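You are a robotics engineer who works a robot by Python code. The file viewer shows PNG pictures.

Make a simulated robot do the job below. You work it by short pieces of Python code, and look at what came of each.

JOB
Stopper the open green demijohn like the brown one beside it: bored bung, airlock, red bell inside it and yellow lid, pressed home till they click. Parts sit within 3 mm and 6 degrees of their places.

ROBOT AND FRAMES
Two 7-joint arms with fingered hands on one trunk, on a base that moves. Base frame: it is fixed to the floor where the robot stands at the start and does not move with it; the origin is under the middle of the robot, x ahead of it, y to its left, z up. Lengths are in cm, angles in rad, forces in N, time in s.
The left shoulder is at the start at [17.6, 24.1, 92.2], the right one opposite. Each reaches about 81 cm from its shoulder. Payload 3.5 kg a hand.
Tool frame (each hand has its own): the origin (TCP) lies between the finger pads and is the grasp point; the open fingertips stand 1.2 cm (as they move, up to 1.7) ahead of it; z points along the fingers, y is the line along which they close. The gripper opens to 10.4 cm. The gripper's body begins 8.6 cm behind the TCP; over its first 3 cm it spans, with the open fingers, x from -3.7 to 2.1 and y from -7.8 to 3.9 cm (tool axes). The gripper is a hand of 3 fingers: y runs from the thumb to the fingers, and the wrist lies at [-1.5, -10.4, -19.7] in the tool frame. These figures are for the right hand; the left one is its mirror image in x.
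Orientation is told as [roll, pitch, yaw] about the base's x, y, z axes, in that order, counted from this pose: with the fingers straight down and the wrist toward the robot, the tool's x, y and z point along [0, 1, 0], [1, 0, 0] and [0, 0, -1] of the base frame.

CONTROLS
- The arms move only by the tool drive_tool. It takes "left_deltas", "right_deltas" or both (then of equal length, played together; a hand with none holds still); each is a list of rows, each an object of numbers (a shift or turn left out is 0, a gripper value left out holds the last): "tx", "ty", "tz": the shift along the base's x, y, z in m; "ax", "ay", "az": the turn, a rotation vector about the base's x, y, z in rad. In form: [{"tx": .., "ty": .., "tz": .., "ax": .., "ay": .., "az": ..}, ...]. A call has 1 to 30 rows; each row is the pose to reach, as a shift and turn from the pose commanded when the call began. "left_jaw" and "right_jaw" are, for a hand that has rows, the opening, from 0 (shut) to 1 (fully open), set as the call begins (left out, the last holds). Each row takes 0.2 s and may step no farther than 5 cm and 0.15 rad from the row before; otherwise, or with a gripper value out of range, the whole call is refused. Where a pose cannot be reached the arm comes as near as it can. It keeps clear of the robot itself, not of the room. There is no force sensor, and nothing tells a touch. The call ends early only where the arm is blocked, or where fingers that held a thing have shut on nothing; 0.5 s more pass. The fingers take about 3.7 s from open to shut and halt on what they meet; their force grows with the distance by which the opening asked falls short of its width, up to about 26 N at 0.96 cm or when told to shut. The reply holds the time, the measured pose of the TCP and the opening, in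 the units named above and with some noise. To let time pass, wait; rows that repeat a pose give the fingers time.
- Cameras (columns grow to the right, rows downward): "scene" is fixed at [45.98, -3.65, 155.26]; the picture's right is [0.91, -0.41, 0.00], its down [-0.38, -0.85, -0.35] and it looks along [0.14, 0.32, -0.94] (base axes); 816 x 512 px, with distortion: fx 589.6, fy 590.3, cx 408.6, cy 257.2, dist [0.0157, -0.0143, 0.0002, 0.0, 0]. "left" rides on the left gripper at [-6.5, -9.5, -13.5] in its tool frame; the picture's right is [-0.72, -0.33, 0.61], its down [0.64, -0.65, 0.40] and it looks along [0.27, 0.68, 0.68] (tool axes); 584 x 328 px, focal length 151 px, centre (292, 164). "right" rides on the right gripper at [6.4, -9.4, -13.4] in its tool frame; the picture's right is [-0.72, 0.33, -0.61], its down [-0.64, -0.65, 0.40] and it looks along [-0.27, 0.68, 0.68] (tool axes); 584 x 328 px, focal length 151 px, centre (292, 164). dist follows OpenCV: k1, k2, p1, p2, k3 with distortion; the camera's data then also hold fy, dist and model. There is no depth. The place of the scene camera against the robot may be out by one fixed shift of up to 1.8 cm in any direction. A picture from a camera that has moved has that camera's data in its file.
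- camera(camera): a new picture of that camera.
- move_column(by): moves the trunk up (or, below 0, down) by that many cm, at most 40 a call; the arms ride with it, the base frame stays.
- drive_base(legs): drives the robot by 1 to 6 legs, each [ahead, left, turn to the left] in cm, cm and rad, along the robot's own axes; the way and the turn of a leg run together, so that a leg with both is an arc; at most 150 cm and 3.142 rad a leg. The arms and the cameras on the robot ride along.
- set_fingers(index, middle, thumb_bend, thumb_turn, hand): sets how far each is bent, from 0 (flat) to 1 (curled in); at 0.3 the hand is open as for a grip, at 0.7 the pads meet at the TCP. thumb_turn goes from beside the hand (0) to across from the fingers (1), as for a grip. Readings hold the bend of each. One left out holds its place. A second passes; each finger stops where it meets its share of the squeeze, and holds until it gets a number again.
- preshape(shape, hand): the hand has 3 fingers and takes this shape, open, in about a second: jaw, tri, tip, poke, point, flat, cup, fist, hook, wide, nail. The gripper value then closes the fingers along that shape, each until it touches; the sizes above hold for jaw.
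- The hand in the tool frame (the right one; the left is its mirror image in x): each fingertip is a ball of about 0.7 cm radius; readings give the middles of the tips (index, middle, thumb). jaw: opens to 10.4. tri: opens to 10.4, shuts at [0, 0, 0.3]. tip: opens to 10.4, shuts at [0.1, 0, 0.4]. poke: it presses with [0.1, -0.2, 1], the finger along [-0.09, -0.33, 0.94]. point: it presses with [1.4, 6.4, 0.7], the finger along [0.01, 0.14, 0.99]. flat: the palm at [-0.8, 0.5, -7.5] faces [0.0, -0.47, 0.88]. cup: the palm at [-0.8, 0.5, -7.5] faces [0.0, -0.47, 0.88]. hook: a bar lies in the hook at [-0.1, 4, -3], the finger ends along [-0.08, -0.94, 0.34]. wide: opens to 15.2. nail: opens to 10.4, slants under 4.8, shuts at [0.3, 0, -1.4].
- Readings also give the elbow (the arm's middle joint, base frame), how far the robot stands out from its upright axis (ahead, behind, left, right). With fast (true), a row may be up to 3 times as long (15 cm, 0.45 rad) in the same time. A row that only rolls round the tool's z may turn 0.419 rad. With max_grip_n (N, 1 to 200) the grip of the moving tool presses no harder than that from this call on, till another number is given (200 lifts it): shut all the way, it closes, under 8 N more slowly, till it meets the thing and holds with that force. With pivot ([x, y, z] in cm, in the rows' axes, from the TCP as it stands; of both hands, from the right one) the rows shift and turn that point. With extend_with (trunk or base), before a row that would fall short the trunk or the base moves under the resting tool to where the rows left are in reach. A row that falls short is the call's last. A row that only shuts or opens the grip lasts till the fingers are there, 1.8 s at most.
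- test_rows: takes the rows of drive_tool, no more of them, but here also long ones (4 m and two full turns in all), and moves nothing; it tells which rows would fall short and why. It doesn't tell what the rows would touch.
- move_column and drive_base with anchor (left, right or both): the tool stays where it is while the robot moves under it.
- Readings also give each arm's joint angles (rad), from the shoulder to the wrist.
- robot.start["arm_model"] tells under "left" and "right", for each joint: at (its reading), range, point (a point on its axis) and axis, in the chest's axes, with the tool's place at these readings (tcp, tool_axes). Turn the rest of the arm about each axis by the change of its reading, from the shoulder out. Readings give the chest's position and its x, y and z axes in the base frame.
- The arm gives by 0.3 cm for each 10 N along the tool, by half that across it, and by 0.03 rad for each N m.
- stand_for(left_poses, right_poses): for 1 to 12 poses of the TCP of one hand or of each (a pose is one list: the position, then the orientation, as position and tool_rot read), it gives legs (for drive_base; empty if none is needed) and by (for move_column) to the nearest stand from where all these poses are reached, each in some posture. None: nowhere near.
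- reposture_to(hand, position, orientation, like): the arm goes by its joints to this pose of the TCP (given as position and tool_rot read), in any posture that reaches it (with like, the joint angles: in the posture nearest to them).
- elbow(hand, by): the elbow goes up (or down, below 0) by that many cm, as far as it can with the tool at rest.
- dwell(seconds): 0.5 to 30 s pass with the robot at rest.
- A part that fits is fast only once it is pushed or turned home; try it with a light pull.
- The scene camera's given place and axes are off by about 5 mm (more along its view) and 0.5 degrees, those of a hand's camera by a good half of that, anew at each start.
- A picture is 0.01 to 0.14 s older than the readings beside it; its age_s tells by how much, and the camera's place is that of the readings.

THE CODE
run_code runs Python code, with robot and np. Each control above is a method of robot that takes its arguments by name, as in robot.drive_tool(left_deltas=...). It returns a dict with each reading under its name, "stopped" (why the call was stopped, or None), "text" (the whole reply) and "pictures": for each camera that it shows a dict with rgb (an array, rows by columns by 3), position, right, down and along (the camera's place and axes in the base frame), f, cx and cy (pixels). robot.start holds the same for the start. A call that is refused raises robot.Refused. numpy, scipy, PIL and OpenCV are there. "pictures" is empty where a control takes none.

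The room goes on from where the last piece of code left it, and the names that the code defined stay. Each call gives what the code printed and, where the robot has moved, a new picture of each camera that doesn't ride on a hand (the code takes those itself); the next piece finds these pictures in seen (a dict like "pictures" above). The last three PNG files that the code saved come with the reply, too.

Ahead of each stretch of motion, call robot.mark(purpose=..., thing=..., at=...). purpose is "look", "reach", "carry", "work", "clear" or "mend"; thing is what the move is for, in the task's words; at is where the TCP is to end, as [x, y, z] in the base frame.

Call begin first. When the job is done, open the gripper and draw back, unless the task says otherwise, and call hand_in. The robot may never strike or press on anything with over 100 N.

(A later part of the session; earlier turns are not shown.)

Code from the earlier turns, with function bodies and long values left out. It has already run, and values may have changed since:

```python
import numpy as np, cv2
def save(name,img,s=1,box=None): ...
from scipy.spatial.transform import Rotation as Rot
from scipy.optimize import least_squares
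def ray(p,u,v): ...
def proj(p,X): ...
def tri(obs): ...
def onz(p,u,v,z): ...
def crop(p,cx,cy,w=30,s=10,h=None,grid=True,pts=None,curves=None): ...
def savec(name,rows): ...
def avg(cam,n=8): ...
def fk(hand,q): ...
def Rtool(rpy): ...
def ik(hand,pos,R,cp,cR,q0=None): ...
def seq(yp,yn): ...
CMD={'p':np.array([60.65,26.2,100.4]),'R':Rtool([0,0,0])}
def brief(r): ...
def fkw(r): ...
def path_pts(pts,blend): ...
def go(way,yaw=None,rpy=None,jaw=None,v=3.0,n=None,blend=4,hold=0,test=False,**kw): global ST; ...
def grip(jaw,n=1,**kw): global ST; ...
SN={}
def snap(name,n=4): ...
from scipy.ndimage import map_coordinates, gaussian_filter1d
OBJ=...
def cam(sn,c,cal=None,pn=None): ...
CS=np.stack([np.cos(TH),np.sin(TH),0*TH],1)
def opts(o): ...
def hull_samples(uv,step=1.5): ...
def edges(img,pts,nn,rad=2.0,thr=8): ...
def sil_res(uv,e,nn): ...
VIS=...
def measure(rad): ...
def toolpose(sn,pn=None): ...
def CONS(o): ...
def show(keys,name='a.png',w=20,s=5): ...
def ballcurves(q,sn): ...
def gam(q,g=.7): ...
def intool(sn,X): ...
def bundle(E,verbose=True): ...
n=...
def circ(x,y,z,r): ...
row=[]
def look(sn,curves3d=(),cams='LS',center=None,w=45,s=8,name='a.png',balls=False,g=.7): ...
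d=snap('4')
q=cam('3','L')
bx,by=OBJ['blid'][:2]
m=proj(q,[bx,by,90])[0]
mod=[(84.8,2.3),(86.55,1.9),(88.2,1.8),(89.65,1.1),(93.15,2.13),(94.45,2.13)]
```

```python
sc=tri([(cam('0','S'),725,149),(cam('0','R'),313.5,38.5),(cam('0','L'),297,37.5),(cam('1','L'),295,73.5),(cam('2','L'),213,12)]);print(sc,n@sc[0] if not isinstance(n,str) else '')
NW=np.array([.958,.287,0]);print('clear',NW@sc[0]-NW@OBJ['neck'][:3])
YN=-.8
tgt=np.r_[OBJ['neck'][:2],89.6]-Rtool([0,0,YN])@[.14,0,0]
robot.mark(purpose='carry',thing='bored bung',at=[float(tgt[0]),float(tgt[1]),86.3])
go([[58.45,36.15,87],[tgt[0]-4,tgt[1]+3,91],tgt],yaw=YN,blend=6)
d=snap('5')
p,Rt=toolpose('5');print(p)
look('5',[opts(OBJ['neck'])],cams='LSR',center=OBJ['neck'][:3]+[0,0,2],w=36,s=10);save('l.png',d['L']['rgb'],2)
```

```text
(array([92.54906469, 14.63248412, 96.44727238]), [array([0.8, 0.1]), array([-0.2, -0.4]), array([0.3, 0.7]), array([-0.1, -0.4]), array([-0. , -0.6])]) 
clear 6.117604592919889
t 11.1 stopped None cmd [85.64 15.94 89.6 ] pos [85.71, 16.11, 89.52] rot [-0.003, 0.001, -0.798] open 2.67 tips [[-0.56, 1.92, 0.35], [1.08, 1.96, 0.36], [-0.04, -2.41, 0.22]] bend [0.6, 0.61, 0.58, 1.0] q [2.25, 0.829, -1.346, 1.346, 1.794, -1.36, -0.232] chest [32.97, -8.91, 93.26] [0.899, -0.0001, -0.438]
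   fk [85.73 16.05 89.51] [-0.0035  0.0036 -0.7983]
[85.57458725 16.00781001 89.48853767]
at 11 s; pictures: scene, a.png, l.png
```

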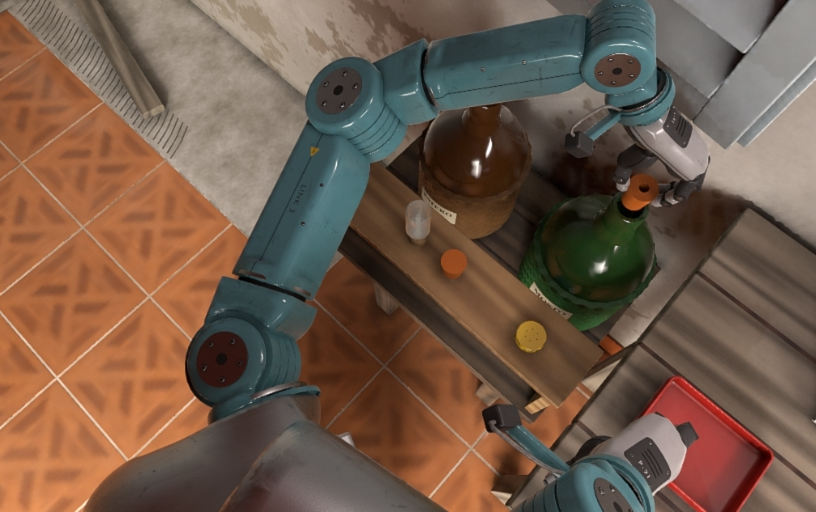

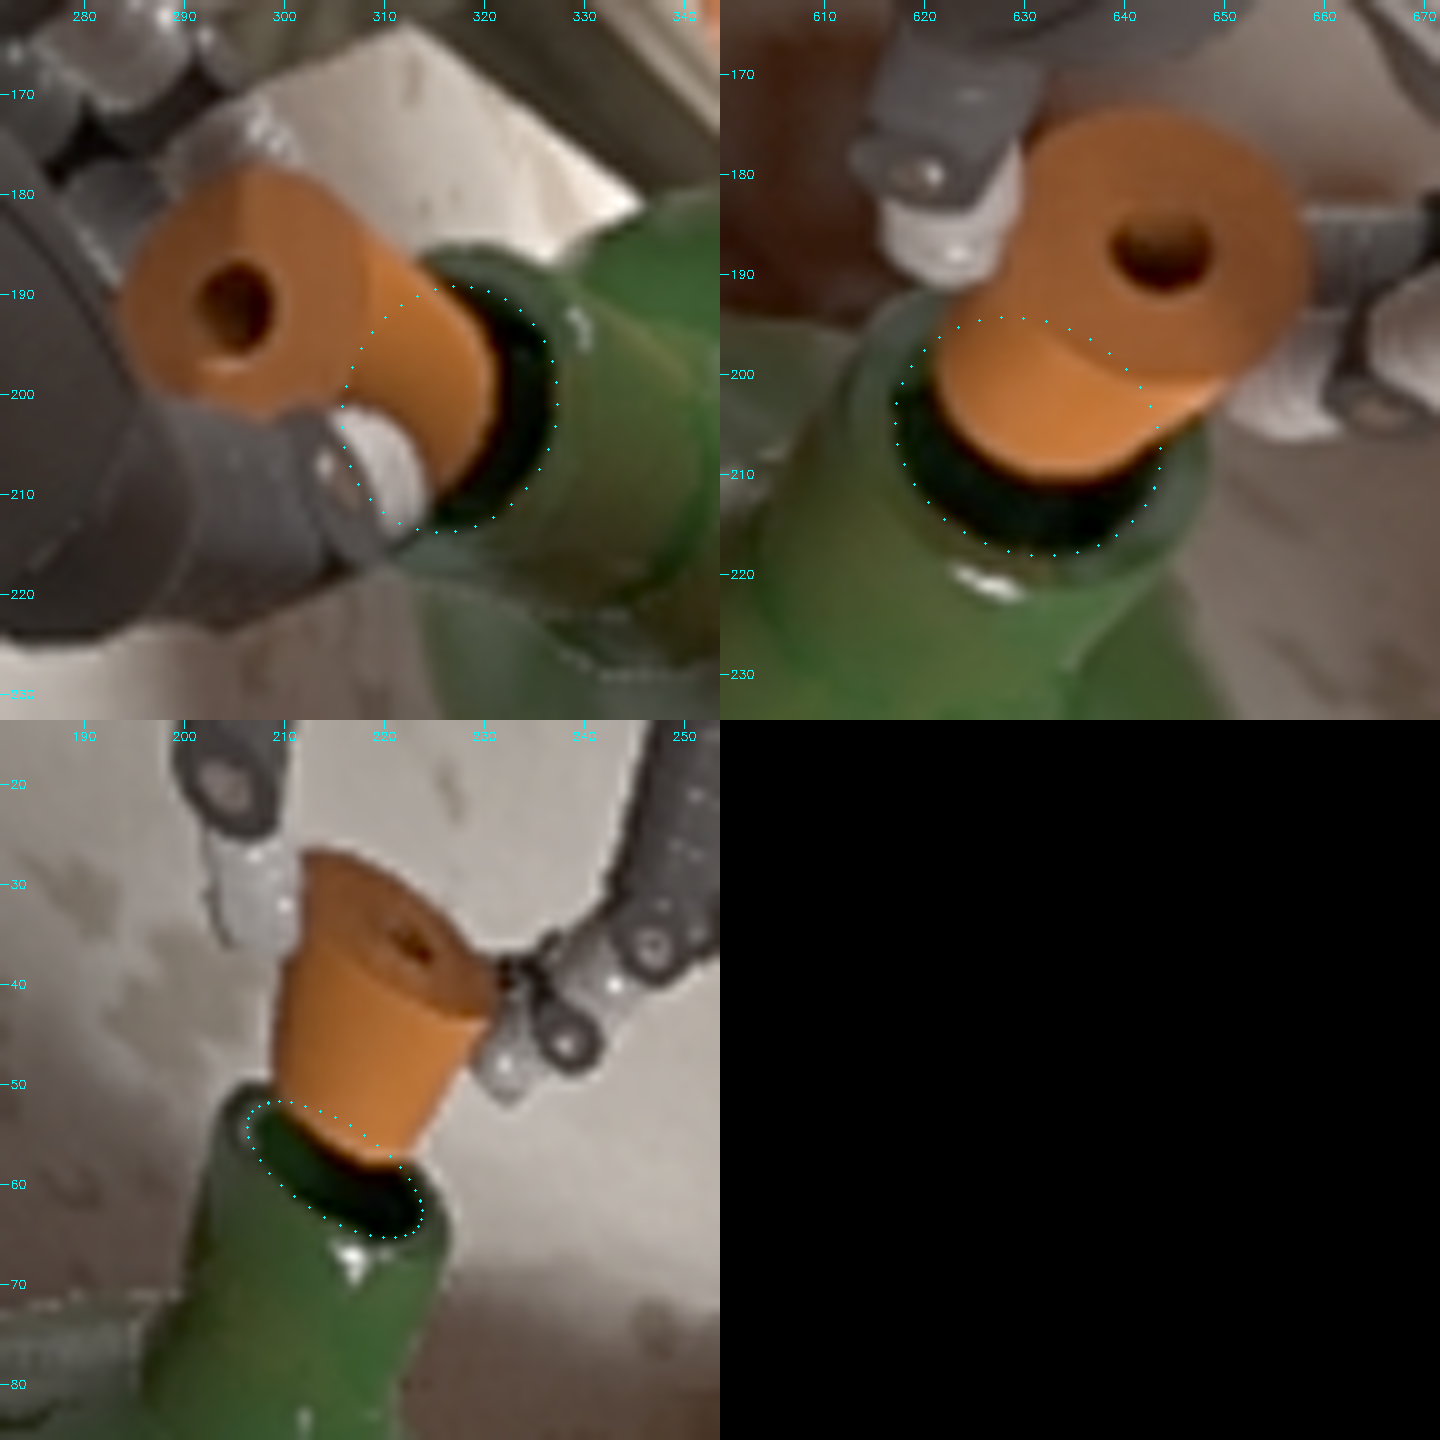

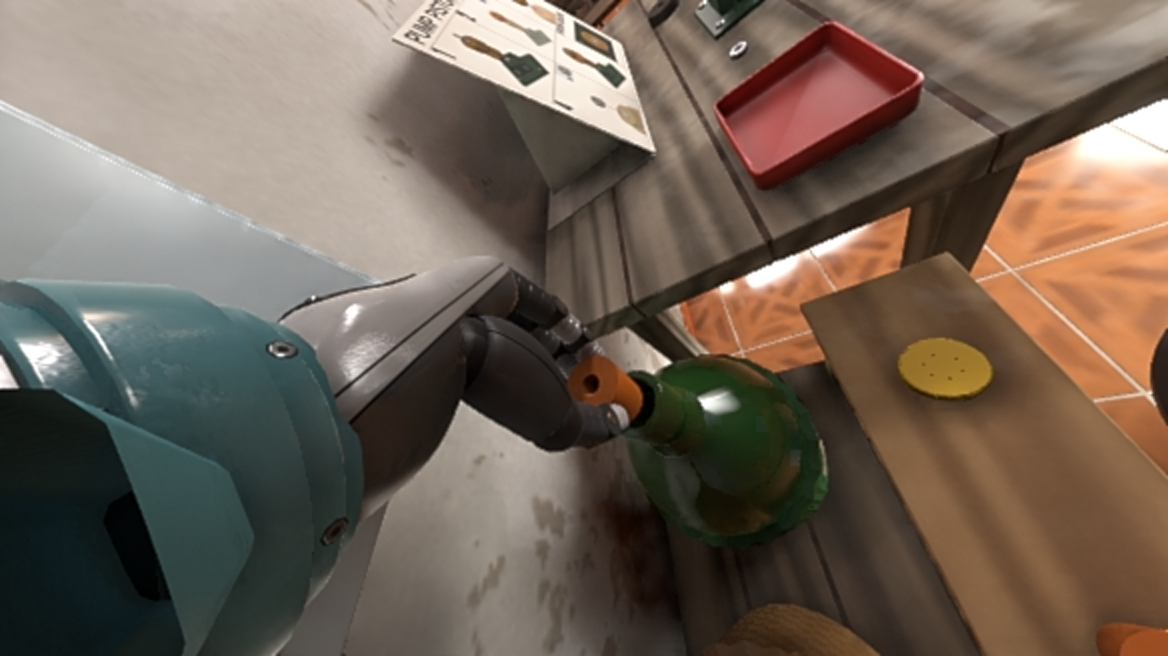

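```python
_cam=cam
def cam(sn,c,cal=None,pn=None):
    if c=='R' and sn not in('0','1'):
        q=_cam('1','R',cal,pn);q['rgb']=SN[sn]['R']['rgb'];return q
    return _cam(sn,c,cal,pn)
VIS[('5','L')]=['lid']
for rad in [2.5,1.5]:
    E=measure(rad);bundle(E,rad==1.5)
def part_pts(x,prof):
    R=Rot.from_rotvec([x[3],x[4],0]).as_matrix()
    return np.vstack([(CS*r+[0,0,z])@R.T+x[:3] for z,r in prof])
def fitpart(sn,profs,x0,cams='LSR',rads=(2.5,2,1.5,1.2),tilt=.05,mask=None,thr=8):
    x=np.array(x0,float)
    for rad in rads:
        E=[]
        for c in cams:
            q=cam(sn,c)
            for i,pr in enumerate(profs):
                pts,nn=hull_samples(proj(q,part_pts(x,pr)),1.)
                if mask is not None:
                    k=mask(c,i,pts,nn);pts=pts[k];nn=nn[k]
                    if len(pts)==0: continue
                e,n2,g=edges(q['rgb'],pts,nn,rad,thr);E.append((q,pr,e,n2))
        def f(x):
            r=np.concatenate([sil_res(proj(q,part_pts(x,pr)),e,nn)/.3 for q,pr,e,nn in E])
            return np.r_[.5*np.sign(r)*np.sqrt(np.log1p(r*r)),x[3:]/tilt]
        s=least_squares(f,x,x_scale='jac');x=s.x
    return x
BUNG=[[(0,1.88),(-3.63,1.41)],[(0,.62)]]
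p,Rt=toolpose('5')
x=fitpart('5',BUNG,[*(p+Rt@[.14,0,-.25]),0,0]);print(x.round(3),intool('5',x[:3]),'neck',OBJ['neck'][:3])
look('5',[opts(OBJ['neck'])]+[part_pts(x,pr) for pr in BUNG],cams='LSR',center=OBJ['neck'][:3]+[0,0,2],w=32,s=10)
```

```text
S [-1.0019 -0.549   1.1557 -0.003   0.0056  0.0006] [0.2254 0.2548 0.1986 0.0031 0.0028 0.0023]
L [-0.121   0.0564 -0.4491 -0.0004 -0.0015  0.0007] [0.0709 0.0719 0.1103 0.0021 0.0024 0.0021]
R [ 0.0034  0.1473 -0.6808 -0.0026 -0.0044 -0.0014] [0.1316 0.1409 0.1599 0.003  0.0027 0.0025]
pp [-0.3604 -0.433 ] [0.2492 0.2548]
('0', 'L') [ 0.0173 -0.0224  0.0553 -0.     -0.0002  0.0002] tool-cmd [-0.1  -0.04 -0.14]
('1', 'L') [ 0.0275 -0.0483 -0.0445  0.0002  0.0004 -0.0005] tool-cmd [-0.04 -0.06 -0.24]
('2', 'L') [-0.0274 -0.0318  0.045   0.     -0.0007 -0.0005] tool-cmd [-0.07 -0.12 -0.16]
('3', 'L') [-0.02    0.0469 -0.0099  0.0001  0.0001  0.0005] tool-cmd [-0.01 -0.06 -0.04]
('5', 'L') [ 0.0097  0.0404 -0.0174 -0.0002  0.0002  0.0002] tool-cmd [-0.09  0.11 -0.12]
bell [54.18 42.35 74.37  1.11 70.87  1.11] [0.1  0.1  0.14 0.01 0.14 0.02]
bung [58.46 36.21 74.5   1.88 70.87  1.41] [0.09 0.08 0.13 0.01 0.14 0.03]
solid [63.79 21.62 74.5   1.88 70.87  1.4 ] [0.09 0.07 0.12 0.01 0.14 0.02]
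lid [69.53  7.76 72.09  2.13 70.87  2.12] [0.1  0.08 0.14 0.02 0.14 0.02]
bore [58.46 36.21 74.5   0.62 74.5   0.62] [0.09 0.08 0.13 0.03 0.13 0.02]
neck [85.76 16.   84.81  1.71 84.81  1.71] [0.14 0.09 0.15 0.03 0.15 0.02]
blid [76.56 39.15 94.46  2.1  93.24  2.1 ] [0.11 0.09 0.12 0.02 0.12 0.02]
lock [61.16 28.38 80.62  1.82 74.81  1.82] [0.09 0.07 0.12 0.02 0.14 0.02]
[85.684 16.192 89.787  0.017  0.017] [ 0.19141395 -0.01139474 -0.31181227] neck [85.76348426 15.9961604  84.80902938]
at 11 s; pictures: a.png
```

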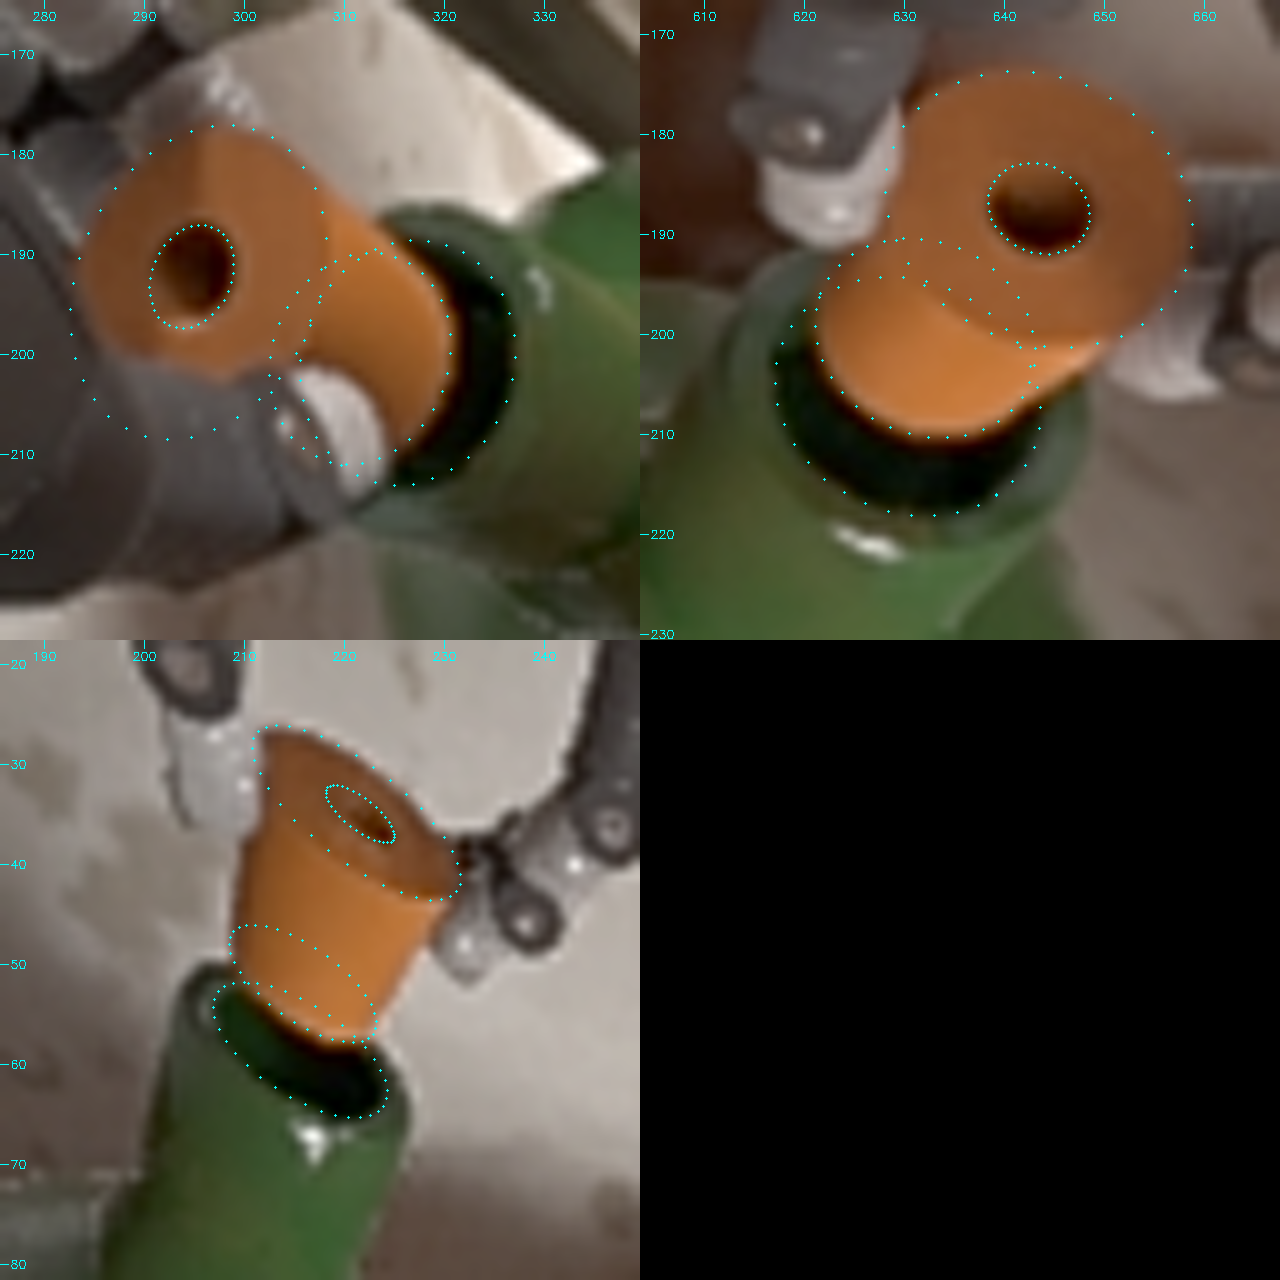

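```python
c=CMD['p'][:2]+[.11,-.22]
robot.mark(purpose='work',thing='bored bung',at=[float(c[0]),float(c[1]),85.8])
go([[*c,88.6],[*c,85.8]],n=8,blend=.5,max_grip_n=26)
d=snap('6')
x=fitpart('6',BUNG,[85.76,16,86.6,0,0]);print(x.round(3),intool('6',x[:3]),'neck',OBJ['neck'][:3])
look('6',[opts(OBJ['neck'])]+[part_pts(x,pr) for pr in BUNG],cams='LSR',center=OBJ['neck'][:3]+[0,0,1],w=32,s=10)
```

```text
t 12.9 stopped None cmd [85.75 15.72 85.8 ] pos [85.87, 15.78, 86.14] rot [0.0, 0.0, -0.798] open 2.5 tips [[-0.38, 1.93, 0.28], [1.11, 1.97, 0.23], [-0.13, -2.27, 0.39]] bend [0.61, 0.61, 0.58, 1.0] q [2.175, 0.86, -1.347, 1.415, 1.759, -1.286, -0.218] chest [32.92, -8.92, 93.28] [0.8993, 0.0, -0.4373]
   fk [85.88 15.73 86.08] [-0.001  -0.0018 -0.7974]
[85.771 15.925 86.549  0.014 -0.029] [ 0.16577615 -0.12203152 -0.50194751] neck [85.76348426 15.9961604  84.80902938]
at 13 s; pictures: scene, a.png
```

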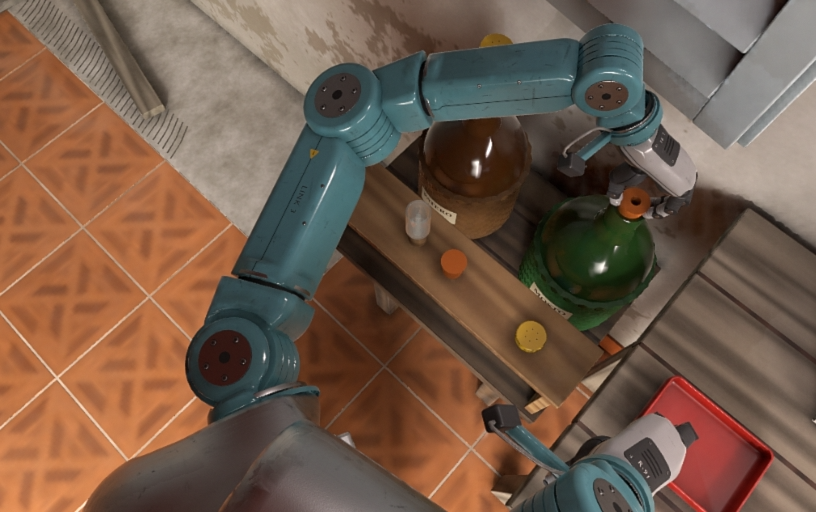

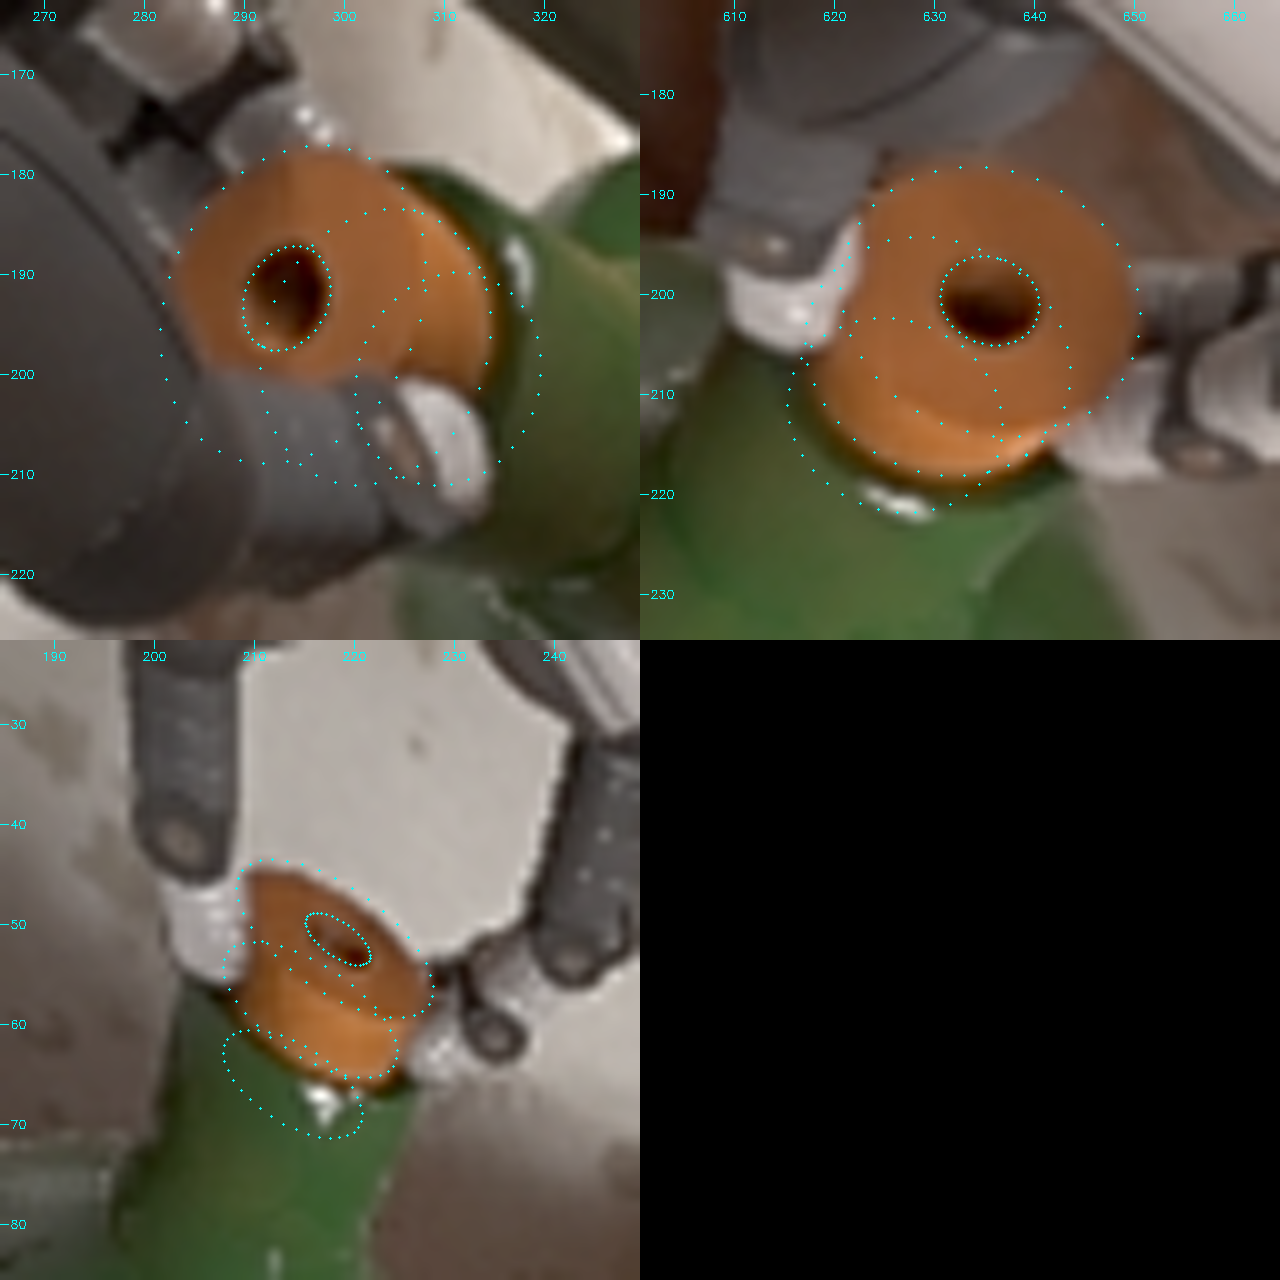

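```python
go([[c[0]-.05,c[1]+.05,85.2]],n=3)
d=snap('7')
BTOP=[[(0,1.86)],[(0,.62)]]
for sn in '67':
    x=fitpart(sn,BTOP,[85.76,16,86.5,0,0],rads=(1.5,1.2,1.2),tilt=.02);print(x.round(3),intool(sn,x[:3]))
look('7',[opts(OBJ['neck'])]+[part_pts(x,pr) for pr in BTOP],cams='LSR',center=OBJ['neck'][:3]+[0,0,1],w=32,s=10)
```

```text
t 13.5 stopped None cmd [85.7  15.77 85.2 ] pos [85.78, 15.82, 86.21] rot [0.001, -0.012, -0.794] open 2.5 tips [[-0.38, 1.93, 0.28], [1.11, 1.97, 0.23], [-0.03, -2.29, 0.24]] bend [0.61, 0.61, 0.58, 1.0] q [2.169, 0.867, -1.344, 1.426, 1.756, -1.274, -0.215] chest [32.81, -8.97, 93.13] [0.8995, 0.0, -0.437]
   fk [85.89 15.69 85.97] [ 0.0008 -0.011  -0.7961]
[85.84  15.939 86.461  0.004 -0.014] [ 0.22425449 -0.08461736 -0.41390339]
[85.85  15.988 86.384 -0.009 -0.019] [ 0.24781498 -0.16136039 -0.40672487]
at 14 s; pictures: scene, a.png
```

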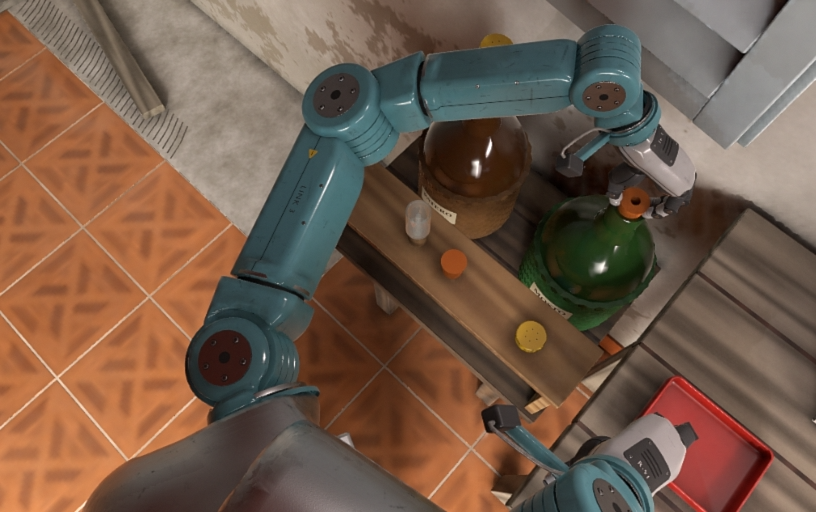

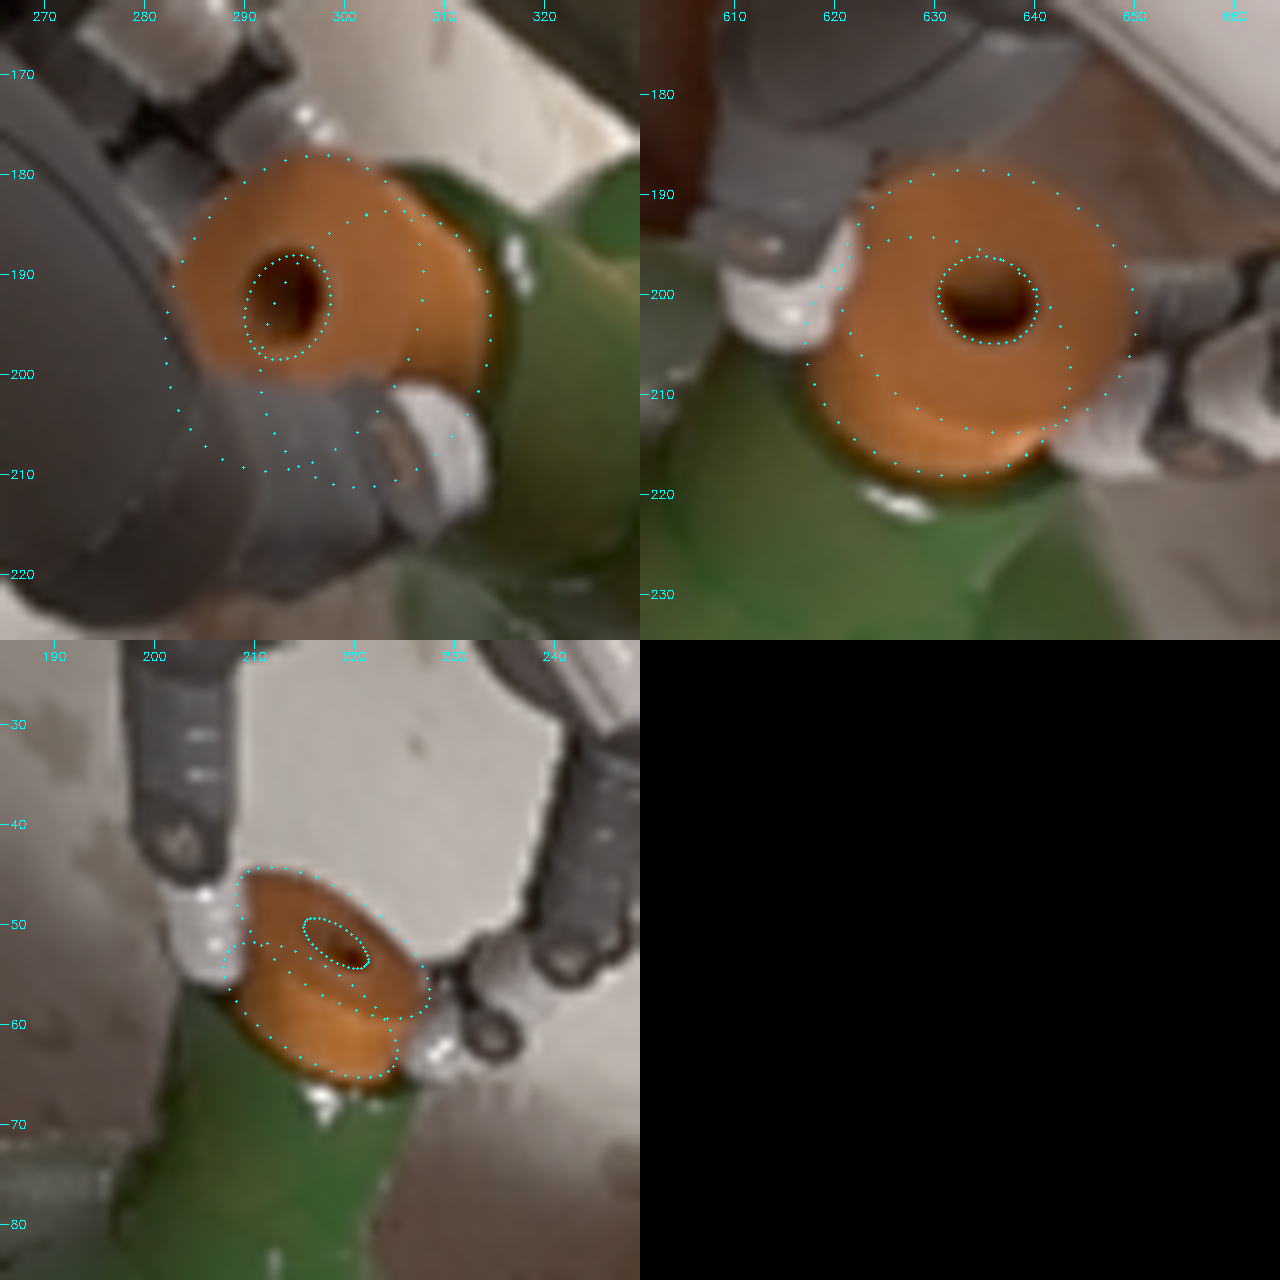

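```python
def shift(a,b,c,center,w=7):
    q=cam(a,c);m=proj(q,center)[0];x0,y0=np.round(m).astype(int)
    A=SN[a][c]['rgb'].astype(float);B=SN[b][c]['rgb'].astype(float)
    yy,xx=np.mgrid[y0-w:y0+w+1,x0-w:x0+w+1];k=(xx-x0)**2+(yy-y0)**2<=w*w;xx=xx[k];yy=yy[k]
    Bs=B[max(y0-w-8,0):y0+w+9,x0-w-8:x0+w+9];oy=max(y0-w-8,0)
    def f(t): return np.concatenate([t[2]*map_coordinates(Bs[...,j],[yy+t[1]-oy,xx+t[0]-(x0-w-8)],order=3,mode='nearest')-A[yy,xx,j] for j in range(3)])
    t=least_squares(f,[0.01,0.01,1],diff_step=None,loss='soft_l1',f_scale=4).x[:2]
    up=proj(q,np.array(center)+[0,0,1])[0]-m
    return t.round(2),'up cm',round(t@up/(up@up),3)
go([[c[0]-.03,c[1]+.07,86.45]],n=4)
d=snap('8')
x=fitpart('8',BTOP,[85.76,16,86.5,0,0],rads=(1.5,1.2,1.2),tilt=.02);print(x.round(3),intool('8',x[:3]))
for a,b_ in ['67','78']:
    for cc in 'SR':print(a,b_,cc,shift(a,b_,cc,[85.8,16,86.45],8 if cc=='S' else 6))
look('8',[opts(OBJ['neck'])]+[part_pts(x,pr) for pr in BTOP],cams='LSR',center=OBJ['neck'][:3]+[0,0,1],w=32,s=10)
```

```text
t 14.6 stopped None cmd [85.72 15.79 86.45] pos [85.82, 15.88, 86.27] rot [-0.003, 0.004, -0.794] open 2.47 tips [[-0.54, 1.95, 0.35], [1.13, 1.89, 0.4], [-0.03, -2.29, 0.24]] bend [0.61, 0.61, 0.58, 1.0] q [2.176, 0.859, -1.342, 1.412, 1.756, -1.297, -0.215] chest [32.97, -9.01, 93.1] [0.8986, -0.0003, -0.4388]
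   fk [85.81 15.86 86.21] [-0.0016  0.0037 -0.794 ]
[85.85  16.019 86.369  0.004 -0.013] [ 0.16584977 -0.09857673 -0.41140954]
6 7 S (array([-0.17, -0.25]), 'up cm', np.float64(0.018))
6 7 R (array([-0.34,  0.08]), 'up cm', np.float64(-0.037))
7 8 S (array([-0.03, -0.03]), 'up cm', np.float64(0.0))
7 8 R (array([-0.  , -0.05]), 'up cm', np.float64(0.011))
at 15 s; pictures: scene, a.png
```

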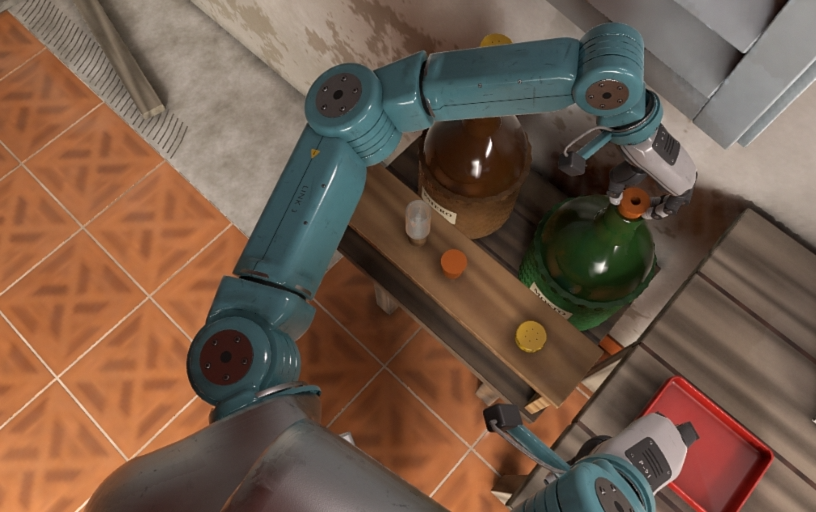

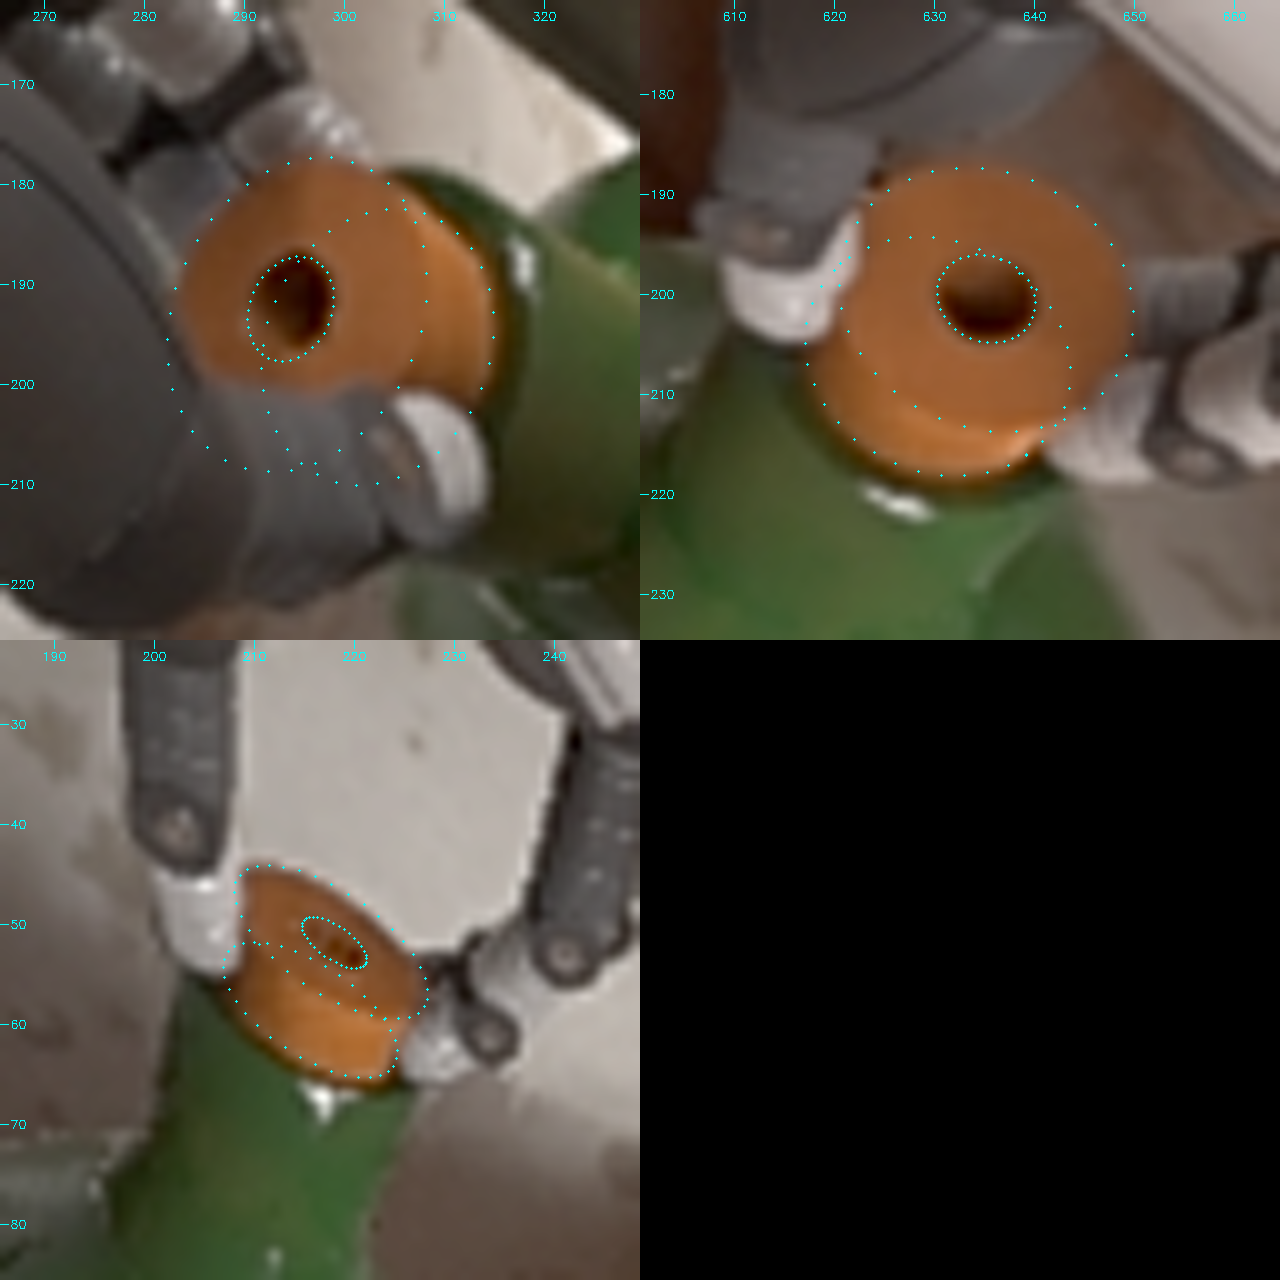

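```python
go([[c[0]-.03,c[1]+.07,86.63]],n=2)
d=snap('9')
for cc in 'SR':print(cc,shift('7','9',cc,[85.8,16,86.45],8 if cc=='S' else 6),'hand',shift('8','9',cc,toolpose('8')[0]+toolpose('8')[1]@[-.5,-2.8,-1.5],6))
```

```text
t 15.1 stopped None cmd [85.72 15.79 86.63] pos [85.81, 15.89, 86.3] rot [-0.003, 0.003, -0.796] open 2.38 tips [[-0.54, 1.95, 0.35], [1.03, 2.03, 0.42], [-0.03, -2.29, 0.24]] bend [0.61, 0.61, 0.58, 1.0] q [2.176, 0.859, -1.34, 1.414, 1.758, -1.297, -0.215] chest [32.99, -9.0, 93.1] [0.8985, -0.0003, -0.439]
   fk [85.76 15.76 86.29] [-0.0026  0.0015 -0.7968]
S (array([-0.02, -0.01]), 'up cm', np.float64(-0.001)) hand (array([ 0.09, -0.14]), 'up cm', np.float64(0.037))
R (array([-0.01, -0.04]), 'up cm', np.float64(0.008)) hand (array([0.09, 0.01]), 'up cm', np.float64(0.002))
at 15 s; pictures: scene
```

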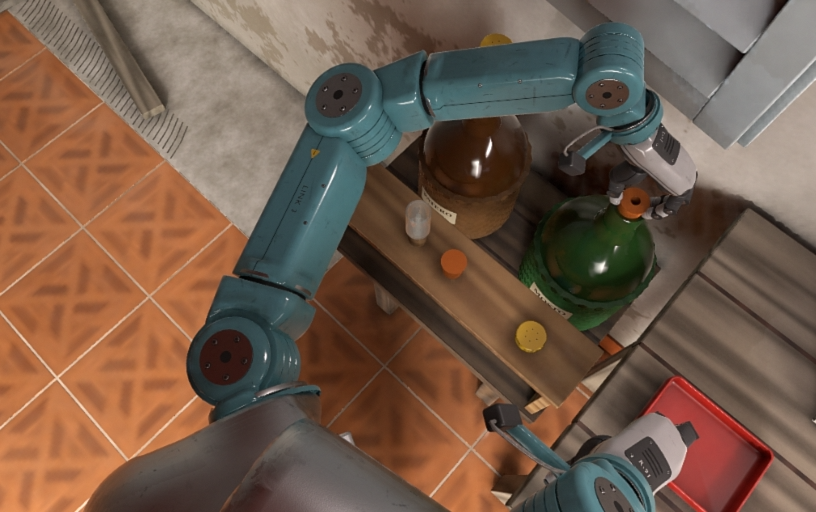

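```python
robot.mark(purpose='clear',thing='bored bung',at=[85.7,15.8,90])
grip(.56)
d=snap('10')
tgt=np.r_[OBJ['lock'][:2],84]-Rtool([0,0,YN])@[.18,0,0]+[.03,.07,0]
robot.mark(purpose='reach',thing='airlock',at=[float(tgt[0]),float(tgt[1]),78.8])
go([[85.72,15.79,91.5],[tgt[0]+1,tgt[1]-.5,89],tgt],blend=3)
d=snap('11')
for k in VIS: pass
VIS[('11','L')]=['lid','solid','lock','bell']
for rad in [2.5,1.5]:
    E=measure(rad);bundle(E,rad==1.5)
print(intool('11',OBJ['lock'][:3]))
look('11',[opts(OBJ['lock'])],cams='LS',center=OBJ['lock'][:3]-[0,0,2],w=36,s=10,balls=True);save('l.png',d['L']['rgb'],2)
for sn,cs in [('10','LSR'),('11','SR')]:
    x=fitpart(sn,BTOP,[85.76,16,86.5,0,0],cams=cs,rads=(1.5,1.2,1.2),tilt=.02);print(x.round(3))
look('11',[opts(OBJ['neck'])]+[part_pts(x,pr) for pr in BTOP],cams='SR',center=OBJ['neck'][:3]+[0,0,1],w=26,s=12,name='b.png')
```

```text
t 16.5 stopped None cmd [85.72 15.79 86.63] pos [85.68, 15.77, 86.62] rot [-0.001, 0.002, -0.8] open 5.7 tips [[-0.6, 3.58, 0.41], [1.09, 3.65, 0.41], [-0.08, -3.69, 0.28]] bend [0.48, 0.48, 0.48, 1.0] q [2.182, 0.855, -1.339, 1.408, 1.761, -1.304, -0.216] chest [32.94, -8.93, 93.21] [0.899, -0.0001, -0.4379]
   fk [85.75 15.73 86.59] [-0.0031  0.0023 -0.798 ]
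t 19.4 stopped None cmd [61.06 28.33 84.  ] pos [60.95, 28.32, 83.95] rot [-0.001, 0.002, -0.8] open 5.73 tips [[-0.6, 3.58, 0.41], [1.09, 3.65, 0.41], [-0.08, -3.69, 0.28]] bend [0.48, 0.48, 0.48, 1.0] q [2.278, 1.791, -1.347, 2.187, 2.028, -1.374, -0.333] chest [32.95, -8.97, 93.11] [0.8986, -0.0001, -0.4389]
   fk [61.01 28.32 84.  ] [-0.0013 -0.0001 -0.7981]
S [-1.0038 -0.5227  1.1585 -0.0028  0.0056  0.0008] [0.227  0.2519 0.1976 0.0031 0.0029 0.0023]
L [-0.1164  0.0656 -0.4472 -0.0004 -0.0017  0.001 ] [0.0698 0.0715 0.1071 0.0021 0.0024 0.0021]
R [ 0.0005  0.1581 -0.66   -0.0028 -0.0045 -0.0015] [0.1317 0.1396 0.1601 0.003  0.0027 0.0025]
pp [-0.3588 -0.4016] [0.2464 0.2513]
('0', 'L') [ 0.0261 -0.0157  0.0599 -0.0001 -0.0001  0.0002] tool-cmd [-0.11 -0.04 -0.15]
('1', 'L') [ 0.0376 -0.0477 -0.0359  0.0002  0.0005 -0.0005] tool-cmd [-0.04 -0.07 -0.25]
('2', 'L') [-0.0159 -0.021   0.0637 -0.0001 -0.0006 -0.0004] tool-cmd [-0.07 -0.11 -0.18]
('3', 'L') [-0.0067  0.0544  0.0085 -0.0002  0.0001  0.0007] tool-cmd [-0.01 -0.06 -0.06]
('5', 'L') [ 0.004   0.0437 -0.0135 -0.0002  0.0001  0.0002] tool-cmd [-0.08  0.12 -0.12]
('11', 'L') [-0.0327 -0.0196 -0.0485  0.0005 -0.0002 -0.0002] tool-cmd [-0.05 -0.05 -0.28]
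bell [54.19 42.37 74.33  1.11 70.83  1.11] [0.09 0.09 0.13 0.01 0.13 0.02]
bung [58.47 36.22 74.46  1.88 70.83  1.4 ] [0.09 0.08 0.12 0.01 0.13 0.03]
solid [63.8  21.62 74.46  1.88 70.82  1.4 ] [0.09 0.06 0.12 0.01 0.13 0.02]
lid [69.54  7.75 72.04  2.13 70.83  2.13] [0.1  0.08 0.13 0.02 0.13 0.02]
bore [58.47 36.22 74.46  0.62 74.46  0.62] [0.09 0.08 0.12 0.02 0.12 0.03]
neck [85.78 15.99 84.78  1.71 84.78  1.71] [0.14 0.09 0.15 0.03 0.15 0.02]
blid [76.57 39.16 94.43  2.11 93.22  2.11] [0.11 0.09 0.12 0.02 0.11 0.02]
lock [61.16 28.38 80.58  1.81 74.76  1.81] [0.09 0.07 0.12 0.03 0.14 0.02]
[0.19345235 0.03411473 3.13652107]
[85.878 16.031 86.326 -0.005 -0.021]
[85.926 16.095 86.215  0.009 -0.027]
at 19 s; pictures: scene, a.png, l.png, b.png
```

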